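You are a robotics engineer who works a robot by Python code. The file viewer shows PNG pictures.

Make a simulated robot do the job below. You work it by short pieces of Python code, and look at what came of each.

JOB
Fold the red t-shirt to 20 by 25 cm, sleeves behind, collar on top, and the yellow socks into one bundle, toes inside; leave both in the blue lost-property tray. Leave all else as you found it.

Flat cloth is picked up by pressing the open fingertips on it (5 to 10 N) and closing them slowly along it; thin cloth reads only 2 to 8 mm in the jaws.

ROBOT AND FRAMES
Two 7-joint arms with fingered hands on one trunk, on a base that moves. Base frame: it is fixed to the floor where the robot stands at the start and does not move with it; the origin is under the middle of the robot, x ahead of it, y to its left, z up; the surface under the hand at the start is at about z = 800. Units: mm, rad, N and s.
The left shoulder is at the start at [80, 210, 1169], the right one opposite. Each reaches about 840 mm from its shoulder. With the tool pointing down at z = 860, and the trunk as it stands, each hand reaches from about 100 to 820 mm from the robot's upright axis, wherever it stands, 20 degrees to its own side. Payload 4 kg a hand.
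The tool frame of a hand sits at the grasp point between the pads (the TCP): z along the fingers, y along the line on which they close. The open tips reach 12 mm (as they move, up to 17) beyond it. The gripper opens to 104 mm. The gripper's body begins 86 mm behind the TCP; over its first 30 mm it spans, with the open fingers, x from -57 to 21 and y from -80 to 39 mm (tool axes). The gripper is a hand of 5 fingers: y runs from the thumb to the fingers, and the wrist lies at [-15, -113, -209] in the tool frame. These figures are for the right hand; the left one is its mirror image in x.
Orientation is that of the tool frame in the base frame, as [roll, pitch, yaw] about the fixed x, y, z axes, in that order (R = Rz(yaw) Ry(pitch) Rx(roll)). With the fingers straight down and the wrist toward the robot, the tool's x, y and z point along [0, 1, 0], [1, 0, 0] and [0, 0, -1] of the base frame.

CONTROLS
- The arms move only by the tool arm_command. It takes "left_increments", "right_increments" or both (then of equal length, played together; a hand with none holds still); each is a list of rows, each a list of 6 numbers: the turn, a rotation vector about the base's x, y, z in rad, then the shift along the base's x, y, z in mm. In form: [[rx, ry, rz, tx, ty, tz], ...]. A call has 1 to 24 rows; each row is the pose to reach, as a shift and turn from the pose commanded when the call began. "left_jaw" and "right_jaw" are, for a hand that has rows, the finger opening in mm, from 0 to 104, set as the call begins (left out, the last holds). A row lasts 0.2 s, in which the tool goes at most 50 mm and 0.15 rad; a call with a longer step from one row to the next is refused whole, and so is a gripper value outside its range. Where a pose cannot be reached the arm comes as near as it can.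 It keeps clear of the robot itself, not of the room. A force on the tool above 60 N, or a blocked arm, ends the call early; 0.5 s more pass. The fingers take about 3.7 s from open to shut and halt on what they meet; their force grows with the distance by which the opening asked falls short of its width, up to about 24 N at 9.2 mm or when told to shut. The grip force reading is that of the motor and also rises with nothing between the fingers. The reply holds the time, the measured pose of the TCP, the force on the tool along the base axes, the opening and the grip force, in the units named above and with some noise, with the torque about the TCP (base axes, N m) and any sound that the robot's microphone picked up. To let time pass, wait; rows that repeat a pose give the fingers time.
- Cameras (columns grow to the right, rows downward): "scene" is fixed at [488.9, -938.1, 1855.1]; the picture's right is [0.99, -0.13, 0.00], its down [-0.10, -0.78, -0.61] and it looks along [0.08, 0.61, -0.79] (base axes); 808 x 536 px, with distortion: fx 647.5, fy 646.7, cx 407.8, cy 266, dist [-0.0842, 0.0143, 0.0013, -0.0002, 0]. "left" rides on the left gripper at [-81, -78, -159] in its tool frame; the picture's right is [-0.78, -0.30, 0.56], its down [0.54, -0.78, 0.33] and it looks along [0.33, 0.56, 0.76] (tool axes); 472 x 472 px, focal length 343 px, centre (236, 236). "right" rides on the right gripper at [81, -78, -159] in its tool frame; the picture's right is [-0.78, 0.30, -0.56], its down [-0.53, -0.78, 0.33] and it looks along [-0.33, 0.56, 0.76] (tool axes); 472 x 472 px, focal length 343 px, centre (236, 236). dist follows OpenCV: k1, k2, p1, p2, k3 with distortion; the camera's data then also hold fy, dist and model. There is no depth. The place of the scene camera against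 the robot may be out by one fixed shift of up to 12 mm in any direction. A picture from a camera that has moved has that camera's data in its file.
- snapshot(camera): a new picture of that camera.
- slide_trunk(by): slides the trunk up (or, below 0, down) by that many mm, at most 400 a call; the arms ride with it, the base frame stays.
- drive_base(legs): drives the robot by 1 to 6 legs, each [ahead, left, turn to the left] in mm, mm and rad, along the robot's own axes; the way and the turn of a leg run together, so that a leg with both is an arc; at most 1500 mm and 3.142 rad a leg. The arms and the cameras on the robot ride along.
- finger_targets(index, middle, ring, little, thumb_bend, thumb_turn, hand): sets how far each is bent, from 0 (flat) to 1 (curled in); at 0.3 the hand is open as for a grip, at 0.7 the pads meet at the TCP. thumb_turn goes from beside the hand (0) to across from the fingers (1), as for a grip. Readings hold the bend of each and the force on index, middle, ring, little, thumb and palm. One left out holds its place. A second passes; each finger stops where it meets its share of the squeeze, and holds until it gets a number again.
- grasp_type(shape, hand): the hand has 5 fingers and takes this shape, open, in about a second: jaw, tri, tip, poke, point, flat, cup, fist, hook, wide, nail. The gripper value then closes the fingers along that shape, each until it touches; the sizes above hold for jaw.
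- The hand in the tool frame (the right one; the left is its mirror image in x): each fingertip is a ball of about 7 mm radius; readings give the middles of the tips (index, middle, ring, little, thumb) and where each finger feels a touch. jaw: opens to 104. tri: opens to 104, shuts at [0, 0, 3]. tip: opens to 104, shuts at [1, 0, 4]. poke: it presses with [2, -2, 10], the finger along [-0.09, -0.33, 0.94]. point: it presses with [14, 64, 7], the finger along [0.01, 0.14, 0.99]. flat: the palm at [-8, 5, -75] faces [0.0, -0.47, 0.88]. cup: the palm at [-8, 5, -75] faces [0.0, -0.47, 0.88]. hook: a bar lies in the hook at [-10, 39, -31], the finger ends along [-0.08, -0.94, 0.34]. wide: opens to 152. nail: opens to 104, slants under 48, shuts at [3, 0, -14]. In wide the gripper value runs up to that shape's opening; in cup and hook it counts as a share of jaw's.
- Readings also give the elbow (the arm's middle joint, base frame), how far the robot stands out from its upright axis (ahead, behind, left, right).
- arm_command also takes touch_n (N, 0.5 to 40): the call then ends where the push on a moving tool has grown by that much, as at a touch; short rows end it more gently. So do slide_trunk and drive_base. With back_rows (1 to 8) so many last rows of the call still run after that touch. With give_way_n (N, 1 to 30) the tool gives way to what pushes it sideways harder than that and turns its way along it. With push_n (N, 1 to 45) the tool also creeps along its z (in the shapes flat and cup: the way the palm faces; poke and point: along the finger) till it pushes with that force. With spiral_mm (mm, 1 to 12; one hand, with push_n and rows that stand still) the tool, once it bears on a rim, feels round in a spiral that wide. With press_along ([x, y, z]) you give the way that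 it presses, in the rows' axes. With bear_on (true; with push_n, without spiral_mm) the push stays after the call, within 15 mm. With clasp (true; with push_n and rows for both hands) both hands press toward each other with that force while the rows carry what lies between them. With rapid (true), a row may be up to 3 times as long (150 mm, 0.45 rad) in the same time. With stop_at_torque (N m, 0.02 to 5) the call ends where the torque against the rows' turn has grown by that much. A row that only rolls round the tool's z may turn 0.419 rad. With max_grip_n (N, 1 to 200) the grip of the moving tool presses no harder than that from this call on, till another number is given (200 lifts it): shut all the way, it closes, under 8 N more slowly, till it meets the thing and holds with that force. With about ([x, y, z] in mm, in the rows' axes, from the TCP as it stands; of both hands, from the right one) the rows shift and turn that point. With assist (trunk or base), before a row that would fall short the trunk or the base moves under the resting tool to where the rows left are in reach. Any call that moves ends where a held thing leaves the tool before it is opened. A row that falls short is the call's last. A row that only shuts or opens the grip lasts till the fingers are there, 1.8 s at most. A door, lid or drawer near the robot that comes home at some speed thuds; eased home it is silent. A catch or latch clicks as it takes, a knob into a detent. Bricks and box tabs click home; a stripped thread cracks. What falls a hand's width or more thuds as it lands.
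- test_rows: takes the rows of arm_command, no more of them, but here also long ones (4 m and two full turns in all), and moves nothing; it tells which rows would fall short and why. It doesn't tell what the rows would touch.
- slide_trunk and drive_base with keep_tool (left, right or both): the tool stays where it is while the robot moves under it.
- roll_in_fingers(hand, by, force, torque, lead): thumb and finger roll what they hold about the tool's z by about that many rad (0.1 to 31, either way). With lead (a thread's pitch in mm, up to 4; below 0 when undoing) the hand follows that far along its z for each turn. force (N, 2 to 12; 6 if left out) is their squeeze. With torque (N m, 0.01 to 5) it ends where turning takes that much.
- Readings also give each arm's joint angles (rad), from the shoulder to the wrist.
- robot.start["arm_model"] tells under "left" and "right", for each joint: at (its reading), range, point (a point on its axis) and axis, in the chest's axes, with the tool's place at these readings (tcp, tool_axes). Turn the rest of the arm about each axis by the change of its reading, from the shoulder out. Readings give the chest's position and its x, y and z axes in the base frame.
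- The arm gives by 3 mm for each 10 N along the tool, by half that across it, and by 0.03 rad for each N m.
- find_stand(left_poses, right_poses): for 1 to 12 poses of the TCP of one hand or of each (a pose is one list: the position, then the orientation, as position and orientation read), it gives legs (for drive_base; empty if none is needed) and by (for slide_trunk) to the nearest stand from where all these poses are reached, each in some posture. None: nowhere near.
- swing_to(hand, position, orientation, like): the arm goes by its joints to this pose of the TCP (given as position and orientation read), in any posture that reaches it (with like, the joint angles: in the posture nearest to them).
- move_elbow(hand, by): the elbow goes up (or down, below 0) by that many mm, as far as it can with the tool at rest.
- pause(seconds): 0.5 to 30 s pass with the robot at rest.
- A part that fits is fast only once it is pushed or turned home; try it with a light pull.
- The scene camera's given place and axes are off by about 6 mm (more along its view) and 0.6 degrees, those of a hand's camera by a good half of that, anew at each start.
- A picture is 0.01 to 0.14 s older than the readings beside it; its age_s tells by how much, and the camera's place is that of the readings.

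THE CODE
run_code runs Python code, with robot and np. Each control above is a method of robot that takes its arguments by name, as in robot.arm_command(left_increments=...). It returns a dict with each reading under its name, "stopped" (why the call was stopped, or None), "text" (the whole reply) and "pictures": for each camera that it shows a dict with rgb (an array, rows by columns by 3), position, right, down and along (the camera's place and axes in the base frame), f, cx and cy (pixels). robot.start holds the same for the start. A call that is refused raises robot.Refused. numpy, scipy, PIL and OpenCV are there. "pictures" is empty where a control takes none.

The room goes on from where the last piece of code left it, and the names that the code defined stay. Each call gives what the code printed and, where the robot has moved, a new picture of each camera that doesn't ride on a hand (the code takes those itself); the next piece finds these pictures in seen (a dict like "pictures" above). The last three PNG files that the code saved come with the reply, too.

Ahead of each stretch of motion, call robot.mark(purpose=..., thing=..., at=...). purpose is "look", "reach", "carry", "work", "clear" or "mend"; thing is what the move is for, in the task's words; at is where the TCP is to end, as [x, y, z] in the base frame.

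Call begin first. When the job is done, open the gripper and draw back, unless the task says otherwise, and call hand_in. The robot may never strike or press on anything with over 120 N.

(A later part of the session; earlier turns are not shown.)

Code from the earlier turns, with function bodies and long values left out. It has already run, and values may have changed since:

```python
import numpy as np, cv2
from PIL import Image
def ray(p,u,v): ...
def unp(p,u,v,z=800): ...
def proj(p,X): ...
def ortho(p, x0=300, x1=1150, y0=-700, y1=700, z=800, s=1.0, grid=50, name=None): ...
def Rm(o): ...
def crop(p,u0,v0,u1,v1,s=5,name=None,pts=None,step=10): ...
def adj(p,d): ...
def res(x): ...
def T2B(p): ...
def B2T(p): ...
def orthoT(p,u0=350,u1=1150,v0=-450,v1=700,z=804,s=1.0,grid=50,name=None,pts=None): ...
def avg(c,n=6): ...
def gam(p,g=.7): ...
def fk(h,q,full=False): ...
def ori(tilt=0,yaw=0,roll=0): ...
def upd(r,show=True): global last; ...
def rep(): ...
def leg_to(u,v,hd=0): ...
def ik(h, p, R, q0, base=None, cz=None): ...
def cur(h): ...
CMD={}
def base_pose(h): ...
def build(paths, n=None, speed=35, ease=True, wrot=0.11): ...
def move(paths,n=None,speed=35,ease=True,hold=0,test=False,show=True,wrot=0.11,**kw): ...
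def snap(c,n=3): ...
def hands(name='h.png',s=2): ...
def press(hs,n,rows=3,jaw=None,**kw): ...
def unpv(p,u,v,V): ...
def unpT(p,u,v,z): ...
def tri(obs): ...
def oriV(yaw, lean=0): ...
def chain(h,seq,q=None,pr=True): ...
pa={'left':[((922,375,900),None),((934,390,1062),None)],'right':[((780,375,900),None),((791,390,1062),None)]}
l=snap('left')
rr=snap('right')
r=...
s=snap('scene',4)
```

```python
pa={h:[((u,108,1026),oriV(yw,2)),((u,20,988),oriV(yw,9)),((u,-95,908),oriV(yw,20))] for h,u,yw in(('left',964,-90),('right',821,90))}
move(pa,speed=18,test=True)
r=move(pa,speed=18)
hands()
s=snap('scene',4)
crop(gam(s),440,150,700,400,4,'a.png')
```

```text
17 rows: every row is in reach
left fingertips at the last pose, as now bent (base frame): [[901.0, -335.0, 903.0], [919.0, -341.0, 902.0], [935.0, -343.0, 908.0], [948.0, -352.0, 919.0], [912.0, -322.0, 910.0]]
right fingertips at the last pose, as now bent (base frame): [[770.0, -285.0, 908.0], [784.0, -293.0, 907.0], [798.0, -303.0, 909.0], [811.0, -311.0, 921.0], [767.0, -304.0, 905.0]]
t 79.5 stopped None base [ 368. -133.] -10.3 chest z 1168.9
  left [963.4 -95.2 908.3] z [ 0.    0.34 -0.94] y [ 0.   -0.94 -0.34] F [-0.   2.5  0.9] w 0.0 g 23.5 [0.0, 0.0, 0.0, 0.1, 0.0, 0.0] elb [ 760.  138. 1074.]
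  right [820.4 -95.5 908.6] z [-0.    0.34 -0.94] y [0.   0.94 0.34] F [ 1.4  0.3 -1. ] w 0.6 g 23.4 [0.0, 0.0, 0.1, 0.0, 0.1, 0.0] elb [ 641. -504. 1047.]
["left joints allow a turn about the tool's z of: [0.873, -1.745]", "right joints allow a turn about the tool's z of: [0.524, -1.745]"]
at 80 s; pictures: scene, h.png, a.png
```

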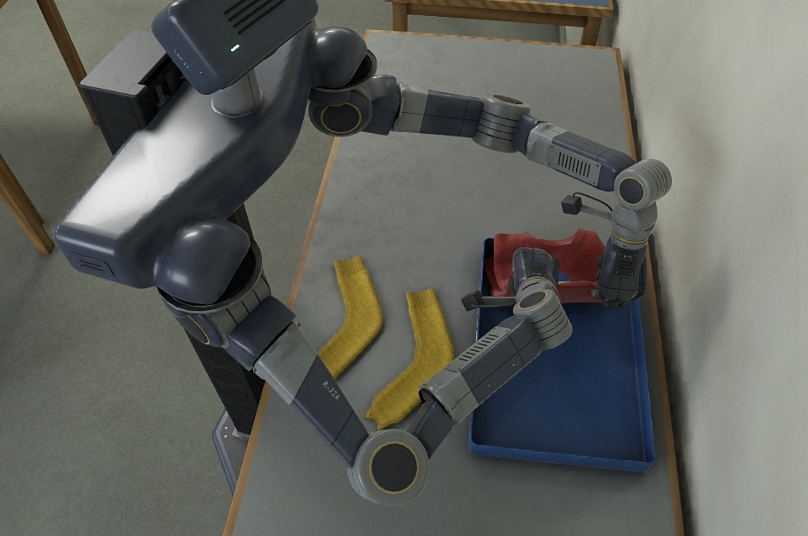

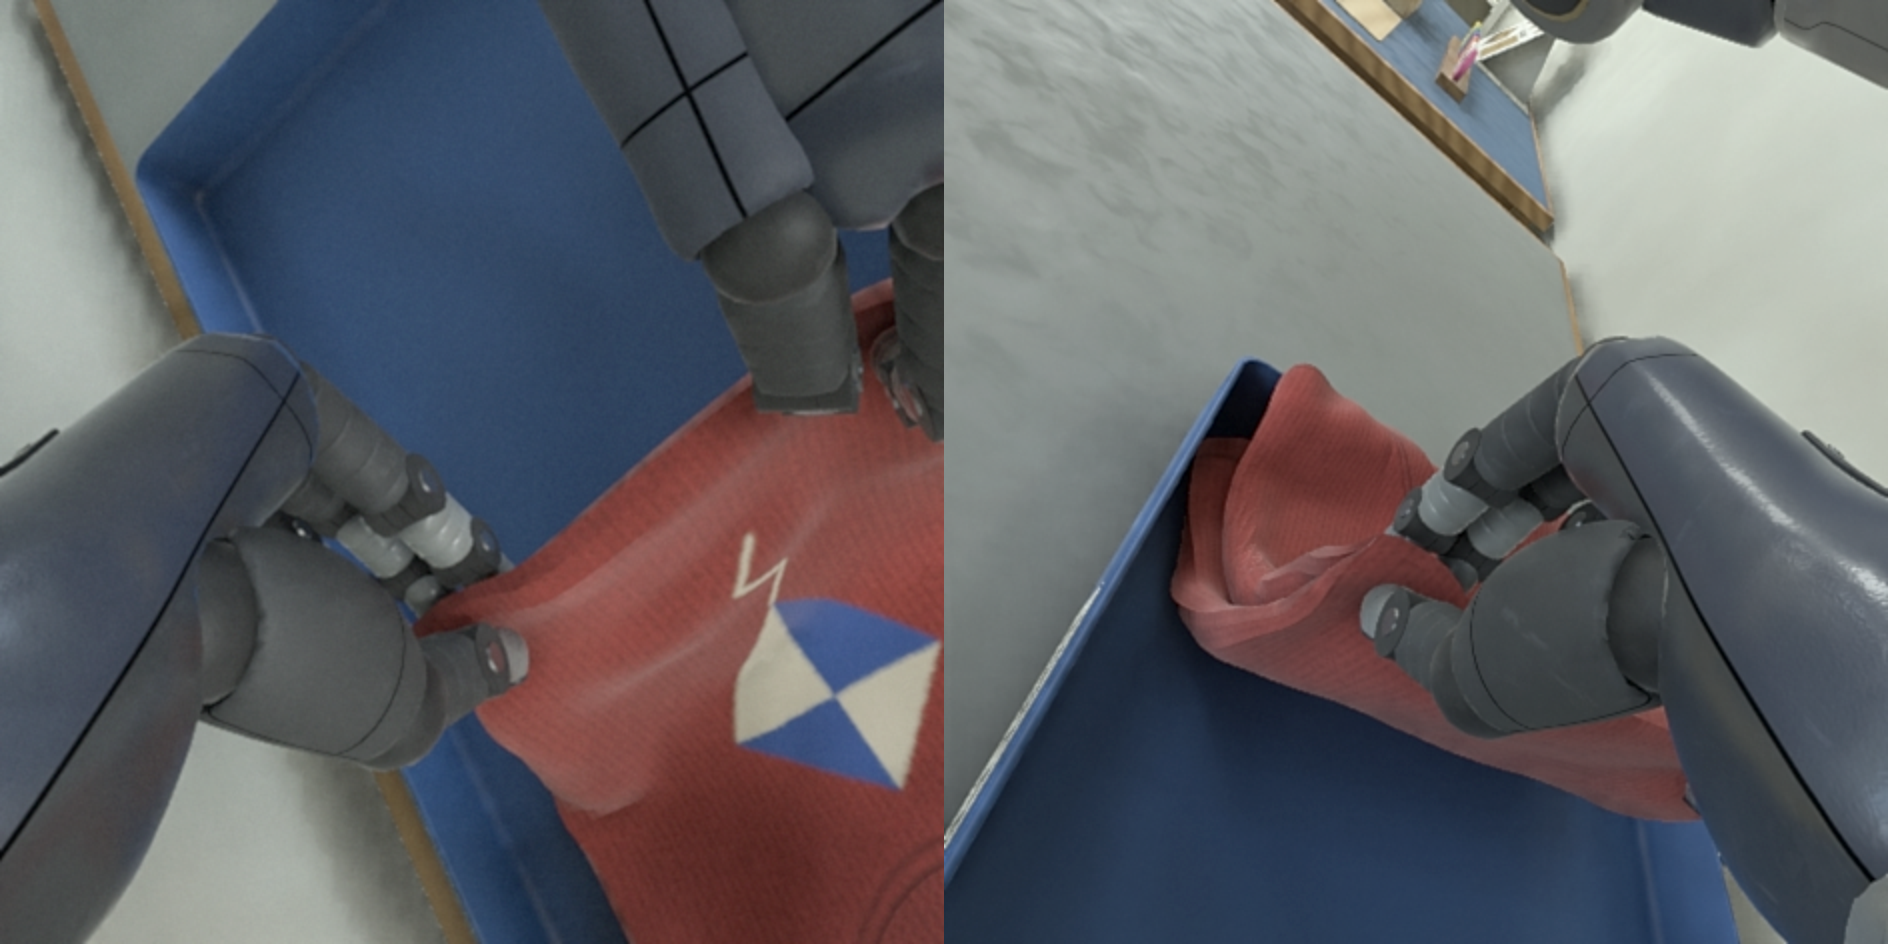

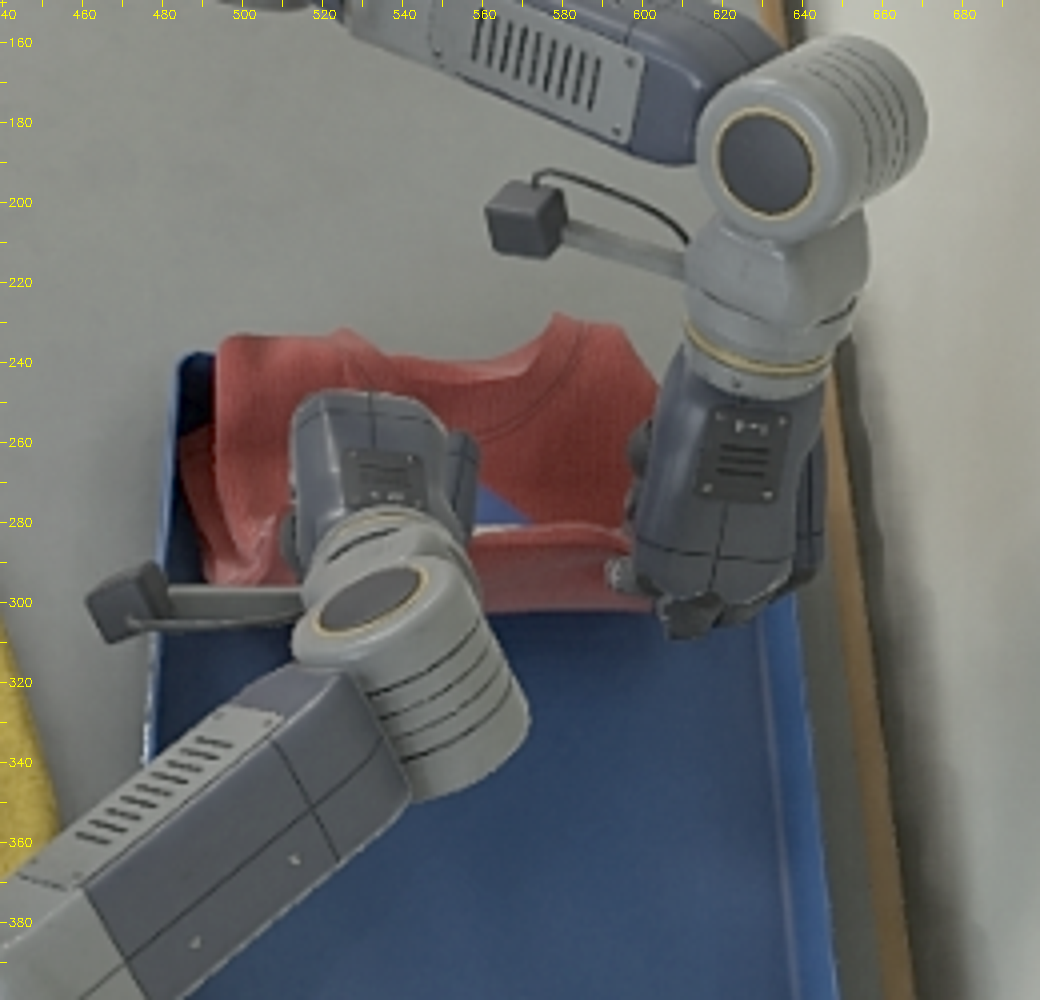

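```python
pa={h:[((u,-160,865),oriV(yw,26)),((u+2,-204,836),oriV(yw,28))] for h,u,yw in(('left',968,-90),('right',825,90))}
move(pa,speed=14,test=True)
r=move(pa,speed=14)
hands()
s=snap('scene',4)
a=crop(gam(s),440,200,680,440,4);b=orthoT(gam(s),720,1100,-380,100,z=820,s=2)
Image.fromarray(np.hstack([a,b])).save('a.png')
```

```text
12 rows: every row is in reach
left fingertips at the last pose, as now bent (base frame): [[880.0, -442.0, 831.0], [897.0, -446.0, 831.0], [913.0, -450.0, 836.0], [926.0, -461.0, 846.0], [890.0, -430.0, 840.0]]
right fingertips at the last pose, as now bent (base frame): [[747.0, -392.0, 838.0], [762.0, -400.0, 836.0], [776.0, -411.0, 837.0], [789.0, -420.0, 849.0], [745.0, -409.0, 833.0]]
t 82.5 stopped None base [ 368. -133.] -10.2 chest z 1168.6
  left [ 969.4 -206.   836.5] z [-0.    0.47 -0.88] y [ 0.   -0.88 -0.47] F [0.  1.  1.6] w 0.0 g 24.0 [0.1, 0.0, 0.1, 0.0, 0.0, 0.0] elb [ 769.   11. 1079.]
  right [ 826.2 -204.9  836.5] z [ 0.    0.47 -0.88] y [-0.    0.88  0.47] F [-0.1  1.1 -0.8] w 0.6 g 24.3 [0.0, 0.0, 0.1, 0.1, 0.1, 0.0] elb [ 568. -534.  986.]
["left joints allow a turn about the tool's z of: [0.175, -1.745]", "right joints allow a turn about the tool's z of: [0.873, -1.745]"]
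at 83 s; pictures: scene, h.png, a.png
```

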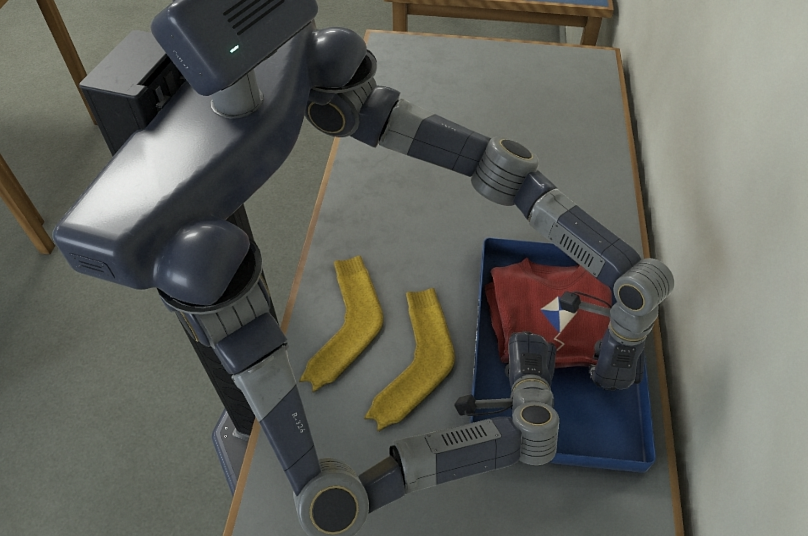

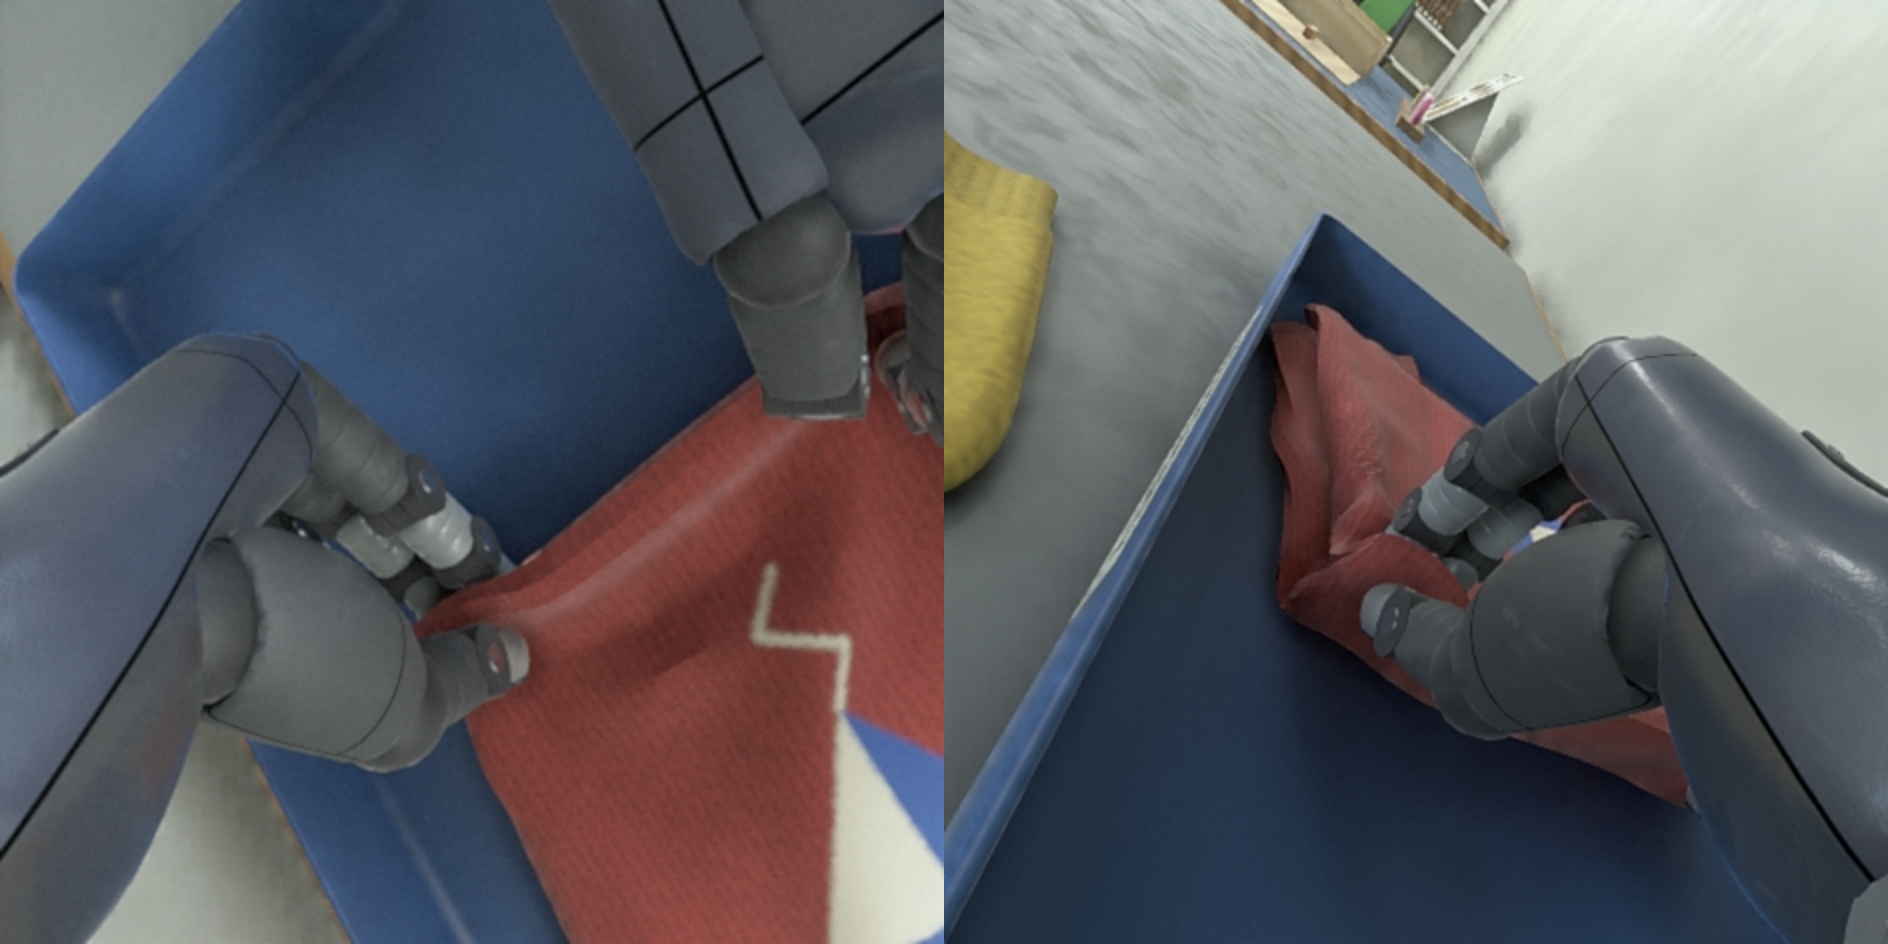

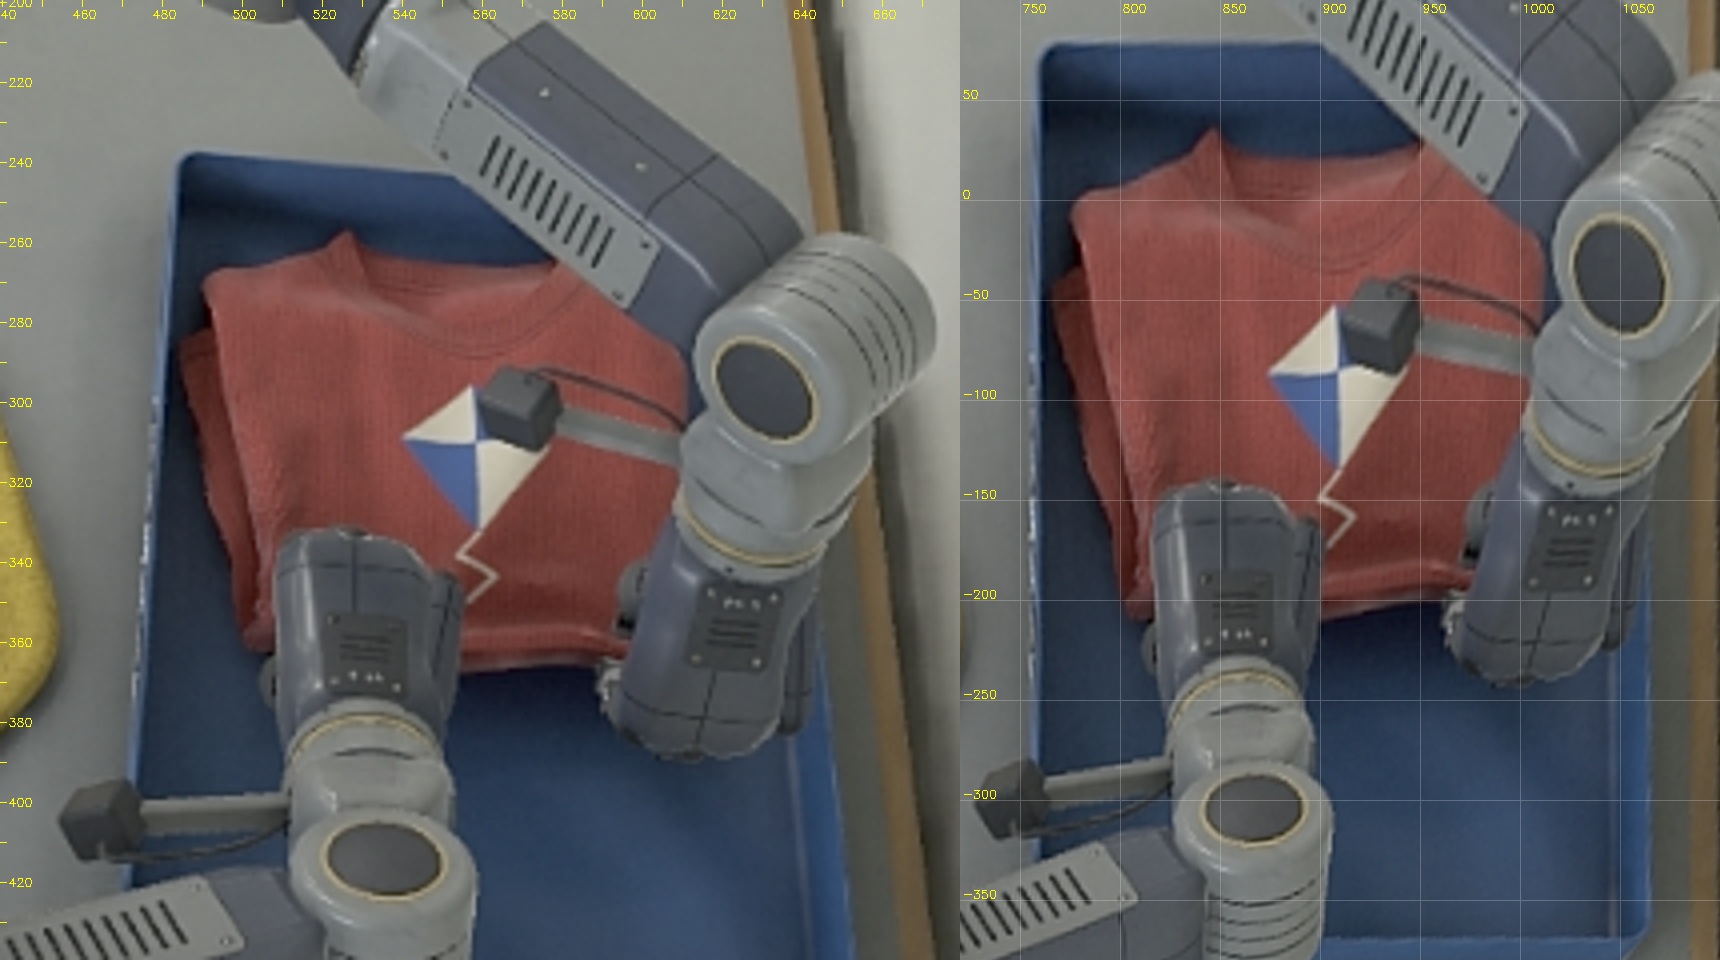

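```python
for n,(u,v) in dict(hem_near=(484.5,286),sh_near=(490.5,271),sh_far=(610.5,290),fold_near=(501,360),collar=(526.5,257.5),kite=(558.5,309.5)).items(): print(n,unpT(s,u,v,818).round())
pa={h:[((u,-120,925),oriV(yw,16)),((u-15,-35,1092),oriV(yw,0))] for h,u,yw in(('left',969,-90),('right',826,90))}
move(pa,speed=22,test=True)
```

```text
hem_near [766. -44. 818.]
sh_near [776.  -6. 818.]
sh_far [1012.  -25.  818.]
fold_near [ 804. -204.  818.]
collar [847.  37. 818.]
kite [909. -82. 818.]
17 rows: every row is in reach
left fingertips at the last pose, as now bent (base frame): [[907.0, -275.0, 1088.0], [924.0, -281.0, 1088.0], [940.0, -282.0, 1092.0], [954.0, -288.0, 1104.0], [918.0, -262.0, 1089.0]]
right fingertips at the last pose, as now bent (base frame): [[774.0, -225.0, 1086.0], [789.0, -234.0, 1087.0], [803.0, -243.0, 1092.0], [818.0, -246.0, 1105.0], [771.0, -242.0, 1091.0]]
at 83 s; pictures: scene
```

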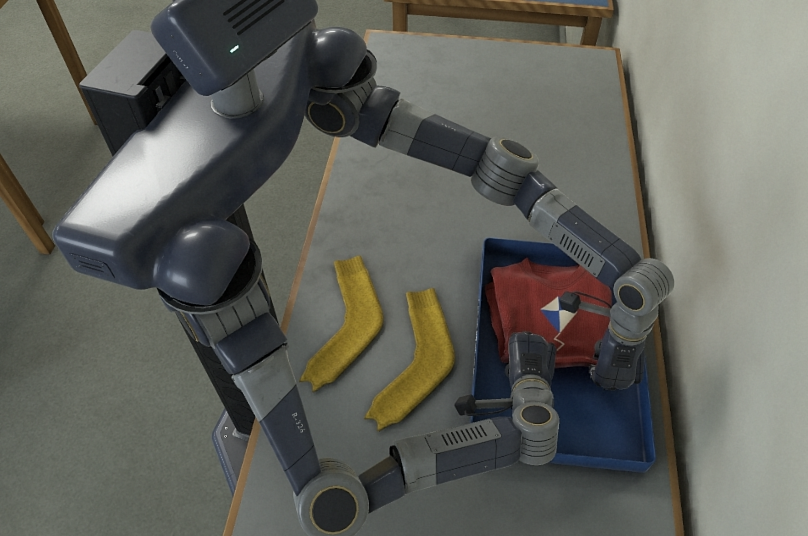

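```python
robot.mark(purpose='mend',thing='red t-shirt',at=list(T2B([860,370,836])))
pa={h:[((u,-120,925),oriV(yw,16)),((u-12,-40,1078),oriV(yw,2)),((u-70,45,1092),oriV(yw,0))] for h,u,yw in(('left',969,-90),('right',826,90))}
move(pa,speed=24,test=True)
r=move(pa,speed=24)
if not r['stopped']:
    r=upd(robot.drive_base(legs=[leg_to(330,480,-10.3)]));CMD.clear()
hands()
s=snap('scene',4)
```

```text
19 rows: every row is in reach
left fingertips at the last pose, as now bent (base frame): [[874.0, -184.0, 1088.0], [891.0, -190.0, 1088.0], [907.0, -191.0, 1092.0], [921.0, -196.0, 1104.0], [885.0, -170.0, 1089.0]]
right fingertips at the last pose, as now bent (base frame): [[741.0, -134.0, 1086.0], [756.0, -142.0, 1087.0], [770.0, -152.0, 1092.0], [785.0, -155.0, 1105.0], [738.0, -151.0, 1091.0]]
t 87.5 stopped None base [ 368. -133.] -10.2 chest z 1168.5
  left [ 898.1   44.2 1092.1] z [-0.    0.01 -1.  ] y [ 0.   -1.   -0.01] F [ 0.6  1.6 -1.8] w 0.0 g 23.4 [0.0, 0.0, 0.0, 0.1, 0.0, 0.1] elb [ 692.  274. 1133.]
  right [ 755.7   45.8 1092.4] z [-0.  0. -1.] y [-0.  1.  0.] F [ 0.9 -0.7  0.1] w 0.3 g 24.0 [0.0, 0.0, 0.1, 0.0, 0.1, 0.0] elb [ 702. -357. 1239.]
["left joints allow a turn about the tool's z of: [0.698, -1.745]", "right joints allow a turn about the tool's z of: [0.349, -1.047]"]
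t 91.7 stopped None base [331. 474.] -9.6 chest z 1168.5
  left [ 852.9  663.3 1092. ] z [ 0. -0. -1.] y [ 0.02 -1.    0.  ] F [-1.6  0.4  0.4] w 0.0 g 23.7 [0.1, 0.1, 0.1, 0.1, 0.1, 0.0] elb [ 643.  889. 1132.]
  right [ 710.5  662.  1092.3] z [-0. -0. -1.] y [-0.02  1.   -0.  ] F [ 1.2 -0.1 -0.9] w 0.3 g 23.3 [0.0, 0.1, 0.0, 0.0, 0.1, 0.0] elb [ 663.  260. 1240.]
at 93 s; pictures: scene, h.png
```

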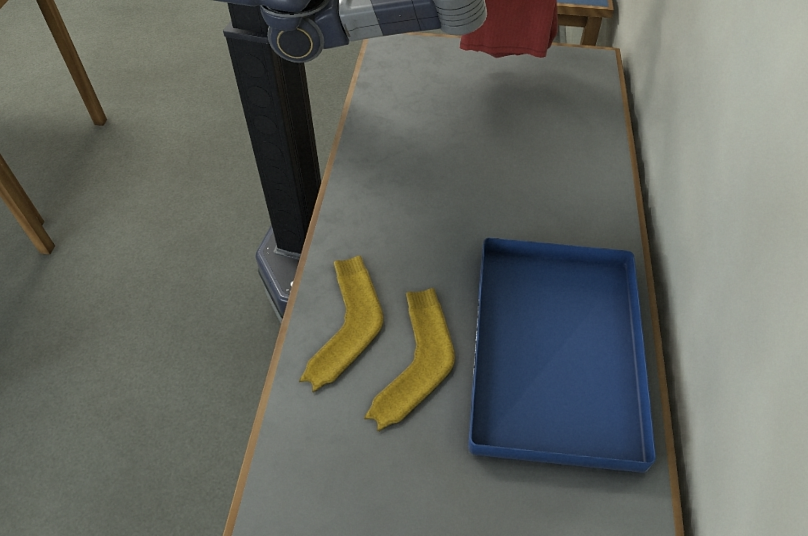

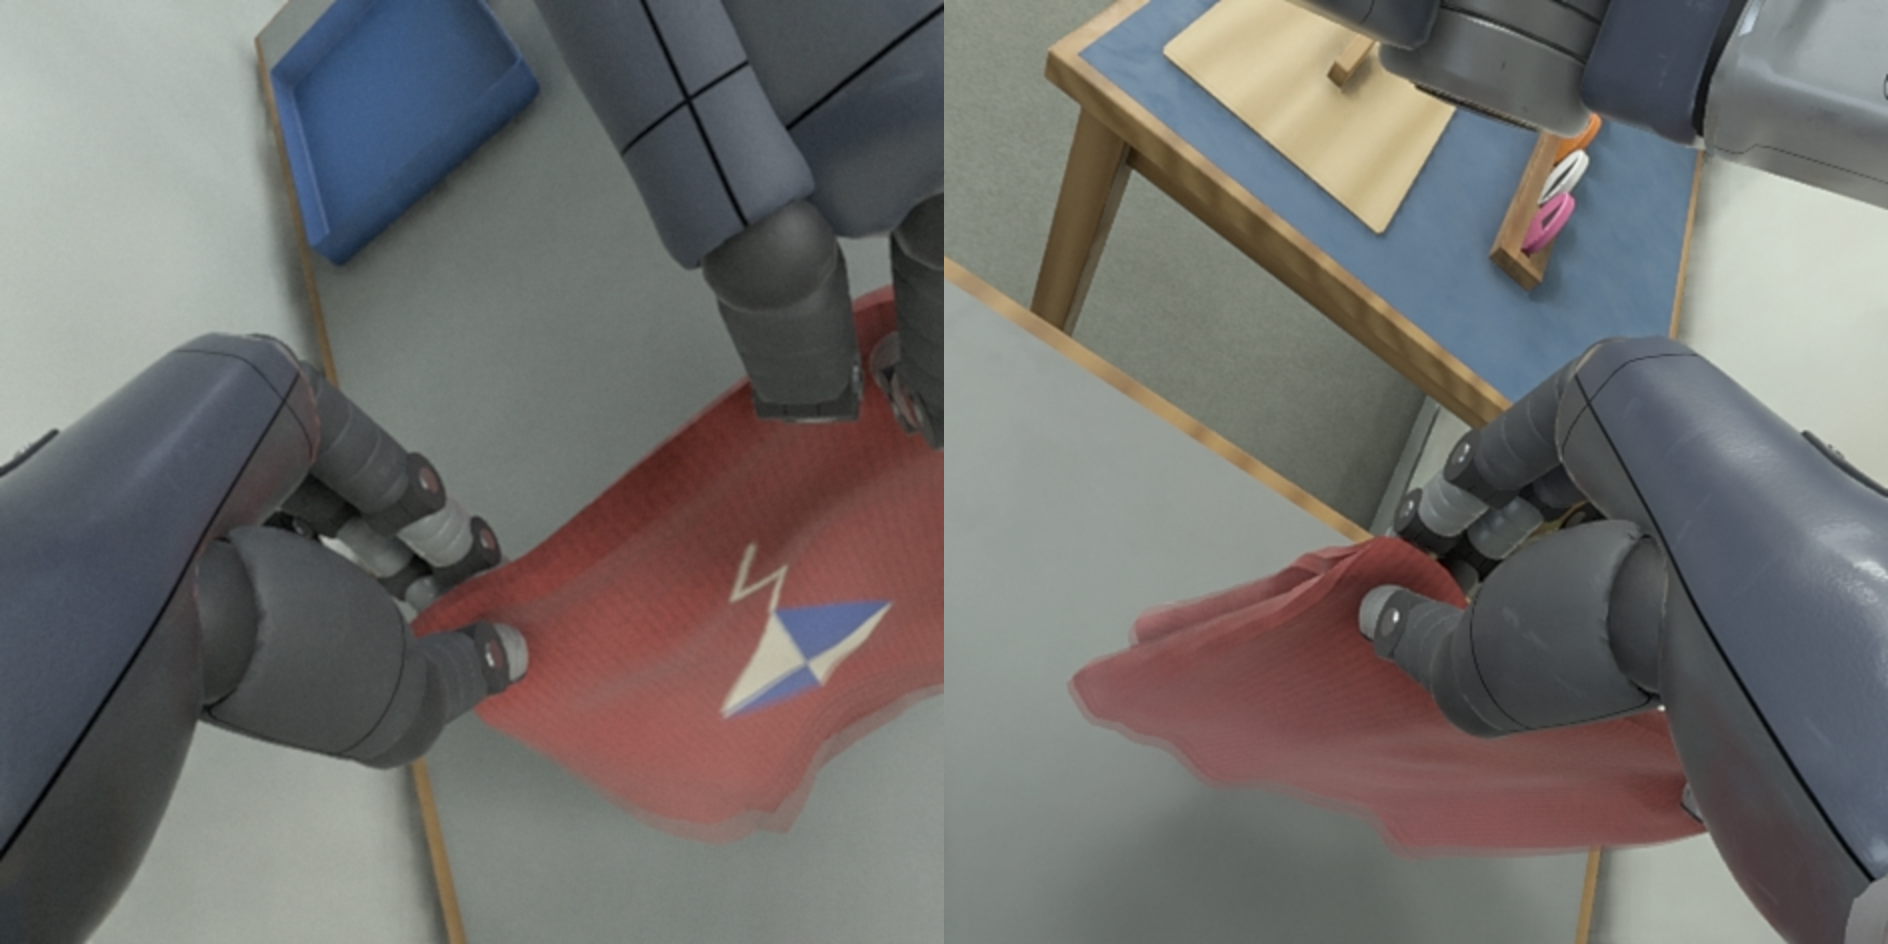

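```python
pa={h:[((u,655,1012),oriV(yw,0)),((u,565,988),oriV(yw,6)),((u,465,915),oriV(yw,17)),((u,372,836),oriV(yw,27))] for h,u,yw in(('left',858,-90),('right',715,90))}
move(pa,speed=20,test=True)
r=move(pa,speed=20)
hands()
s=snap('scene',4)
a=crop(gam(s),380,20,620,260,4);b=orthoT(gam(s),600,1000,220,700,z=815,s=2)
Image.fromarray(np.hstack([a,b])).save('a.png')
```

```text
23 rows: every row is in reach
left fingertips at the last pose, as now bent (base frame): [[918.0, 144.0, 831.0], [935.0, 139.0, 830.0], [951.0, 136.0, 836.0], [964.0, 125.0, 846.0], [928.0, 156.0, 840.0]]
right fingertips at the last pose, as now bent (base frame): [[784.0, 193.0, 837.0], [800.0, 185.0, 835.0], [813.0, 174.0, 836.0], [826.0, 166.0, 848.0], [783.0, 176.0, 832.0]]
t 99.4 stopped None base [331. 474.] -9.6 chest z 1168.3
  left [858.  371.5 835.8] z [ 0.    0.45 -0.89] y [ 0.   -0.89 -0.45] F [-3.   0.1  0.2] w 0.0 g 23.9 [0.1, 0.1, 0.0, 0.1, 0.0, 0.0] elb [ 728.  645. 1083.]
  right [715.2 371.8 836.5] z [ 0.    0.45 -0.89] y [0.   0.89 0.45] F [ 0.9 -1.7  0.2] w 0.3 g 23.9 [0.1, 0.0, 0.0, 0.0, 0.0, 0.1] elb [464.  32. 990.]
["left joints allow a turn about the tool's z of: [0.524, -1.745]", "right joints allow a turn about the tool's z of: [0.698, -2.094]"]
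at 100 s; pictures: scene, h.png, a.png
```

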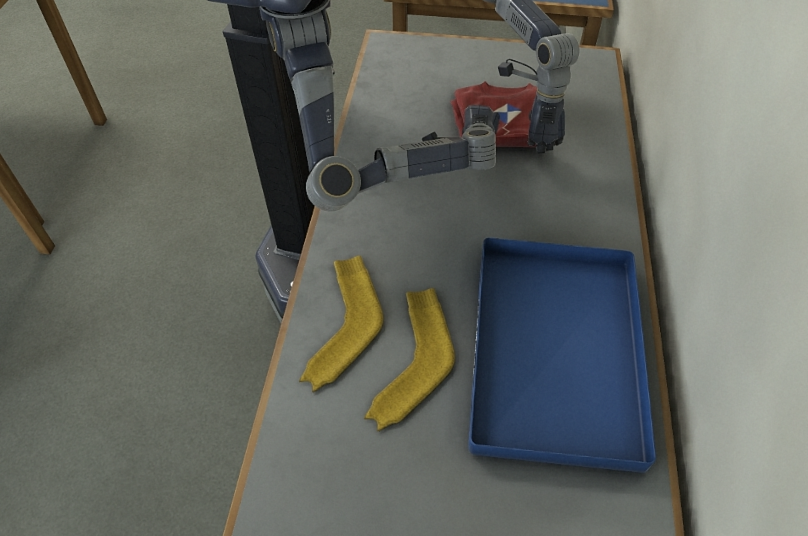

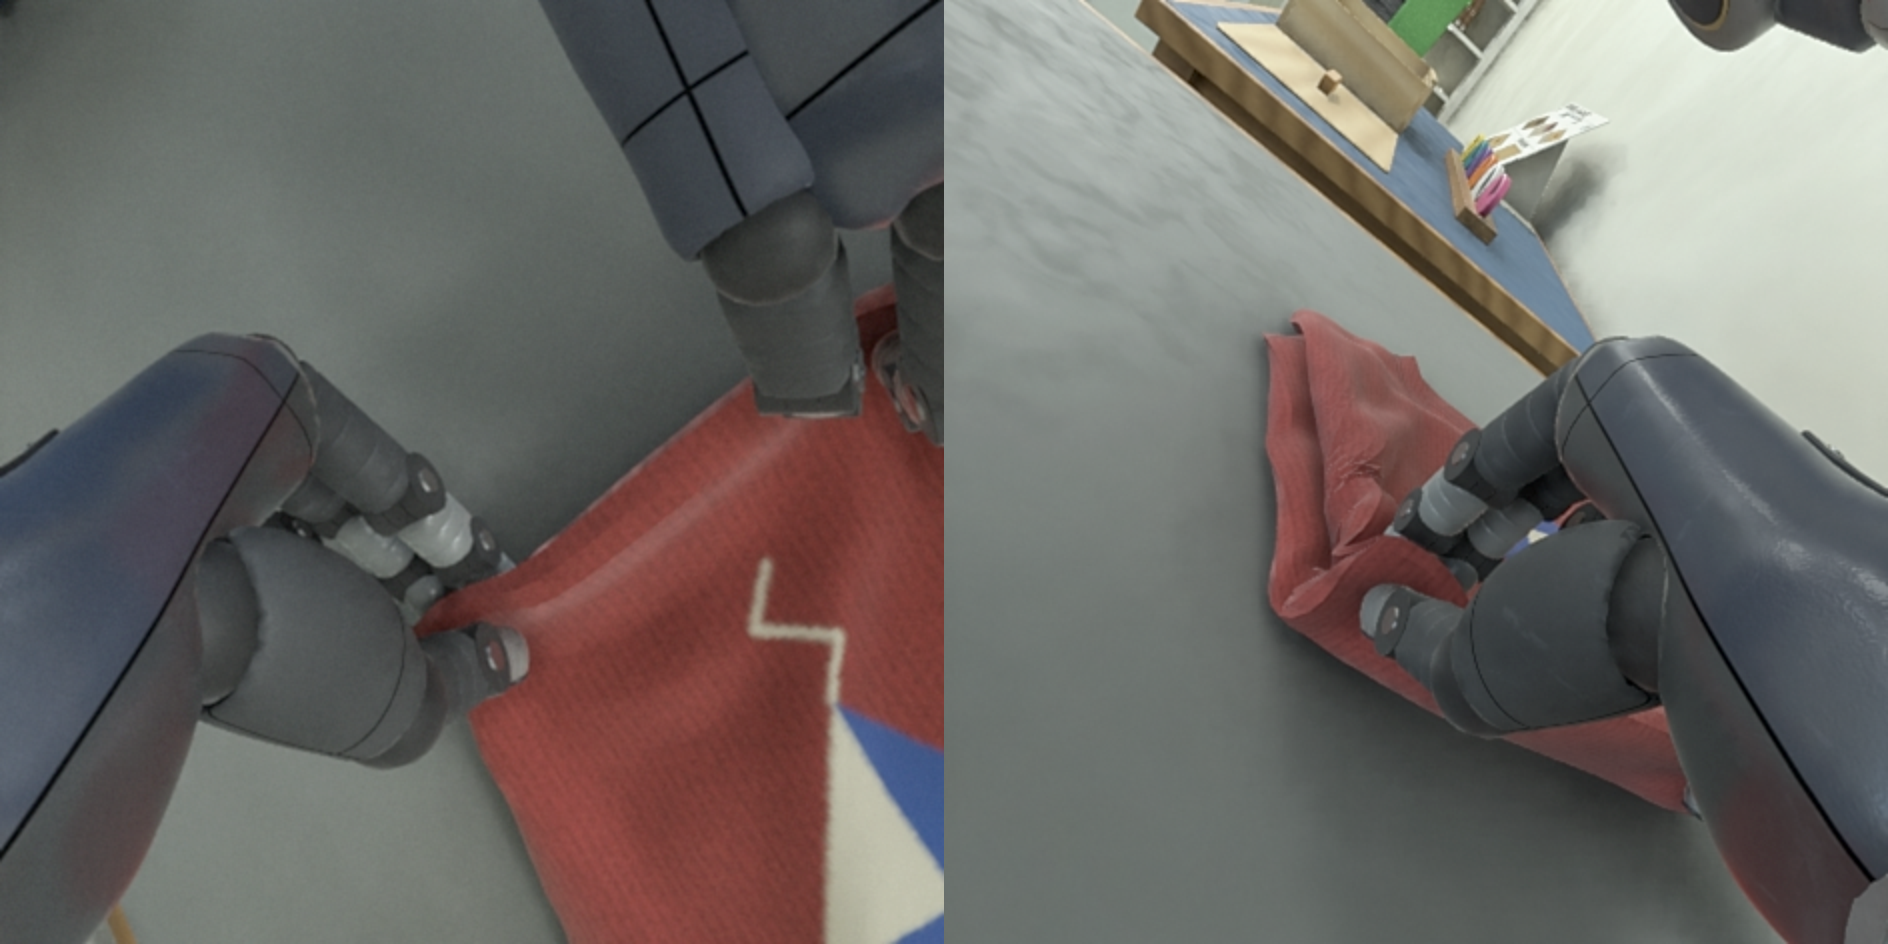

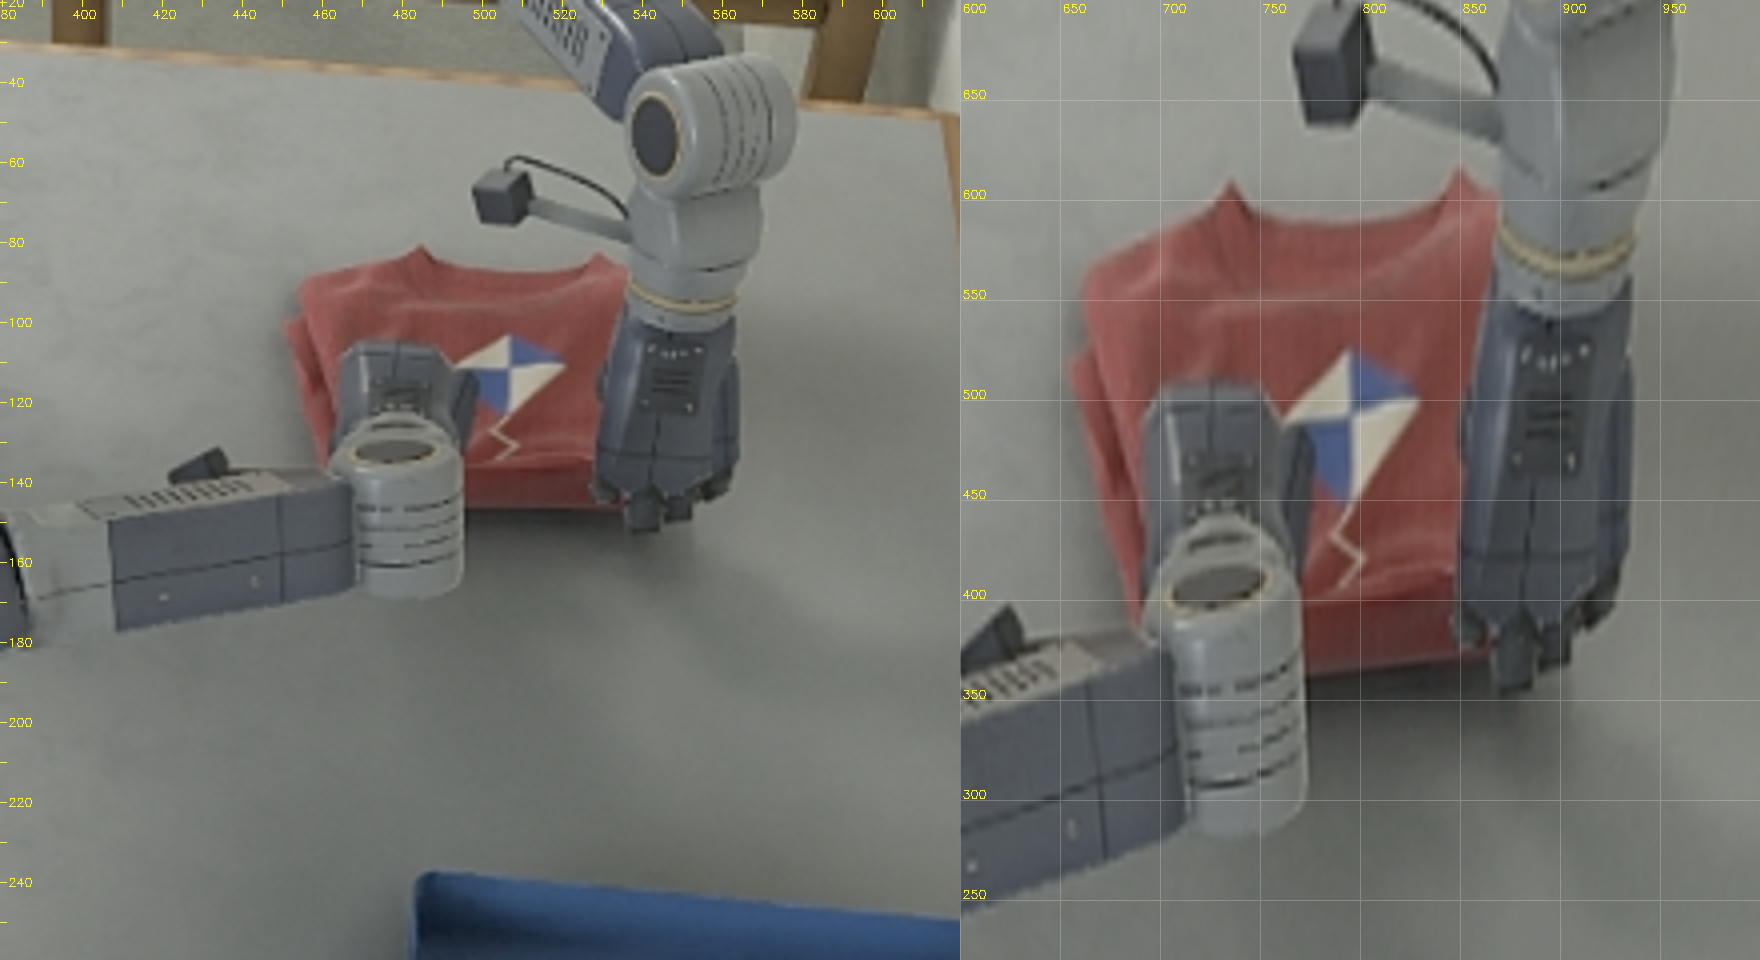

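```python
r=move({'left':[((858,370,836),None)],'right':[((715,370,836),None)]},n=5,ease=False,left_jaw=32,right_jaw=32,show=False)
pa={'left':[((858,350,850),None),((860,370,905),oriV(-90,14)),((866,560,900),oriV(-90,0))],'right':[((715,350,850),None),((712,370,905),oriV(90,14)),((695,540,900),oriV(90,0))]}
move(pa,speed=30,test=True)
r=move(pa,speed=30)
hands()
s=snap('scene',4);l=snap('left');rr=snap('right')
Image.fromarray(np.hstack([orthoT(gam(p),620,940,300,680,s=2,z=812) for p in(s,l,rr)])).save('a.png')
```

```text
["left joints allow a turn about the tool's z of: [0.524, -1.745]", "right joints allow a turn about the tool's z of: [0.698, -2.094]"]
12 rows: every row is in reach
left fingertips at the last pose, as now bent (base frame): [[967.0, 302.0, 896.0], [984.0, 298.0, 896.0], [1000.0, 294.0, 899.0], [1014.0, 288.0, 913.0], [985.0, 346.0, 897.0]]
right fingertips at the last pose, as now bent (base frame): [[808.0, 370.0, 896.0], [825.0, 366.0, 896.0], [840.0, 356.0, 900.0], [855.0, 355.0, 912.0], [804.0, 329.0, 898.0]]
t 105.4 stopped None base [331. 474.] -9.6 chest z 1169.0
  left [865.9 559.7 899.9] z [ 0.  0. -1.] y [ 0. -1. -0.] F [-0.4  1.5  1.2] w 32.5 g 0.0 [0.0, 0.1, 0.0, 0.1, 0.0, 0.0] elb [ 643.  844. 1031.]
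  right [695.3 539.1 899.5] z [ 0. -0. -1.] y [-0.  1. -0.] F [ 1.2  1.9 -0.1] w 31.9 g 0.0 [0.0, 0.1, 0.1, 0.0, 0.0, 0.0] elb [ 643.  132. 1132.]
["left joints allow a turn about the tool's z of: [2.094, -3.665]", "right joints allow a turn about the tool's z of: [3.142, -2.618]"]
at 105 s; pictures: scene, h.png, a.png
```

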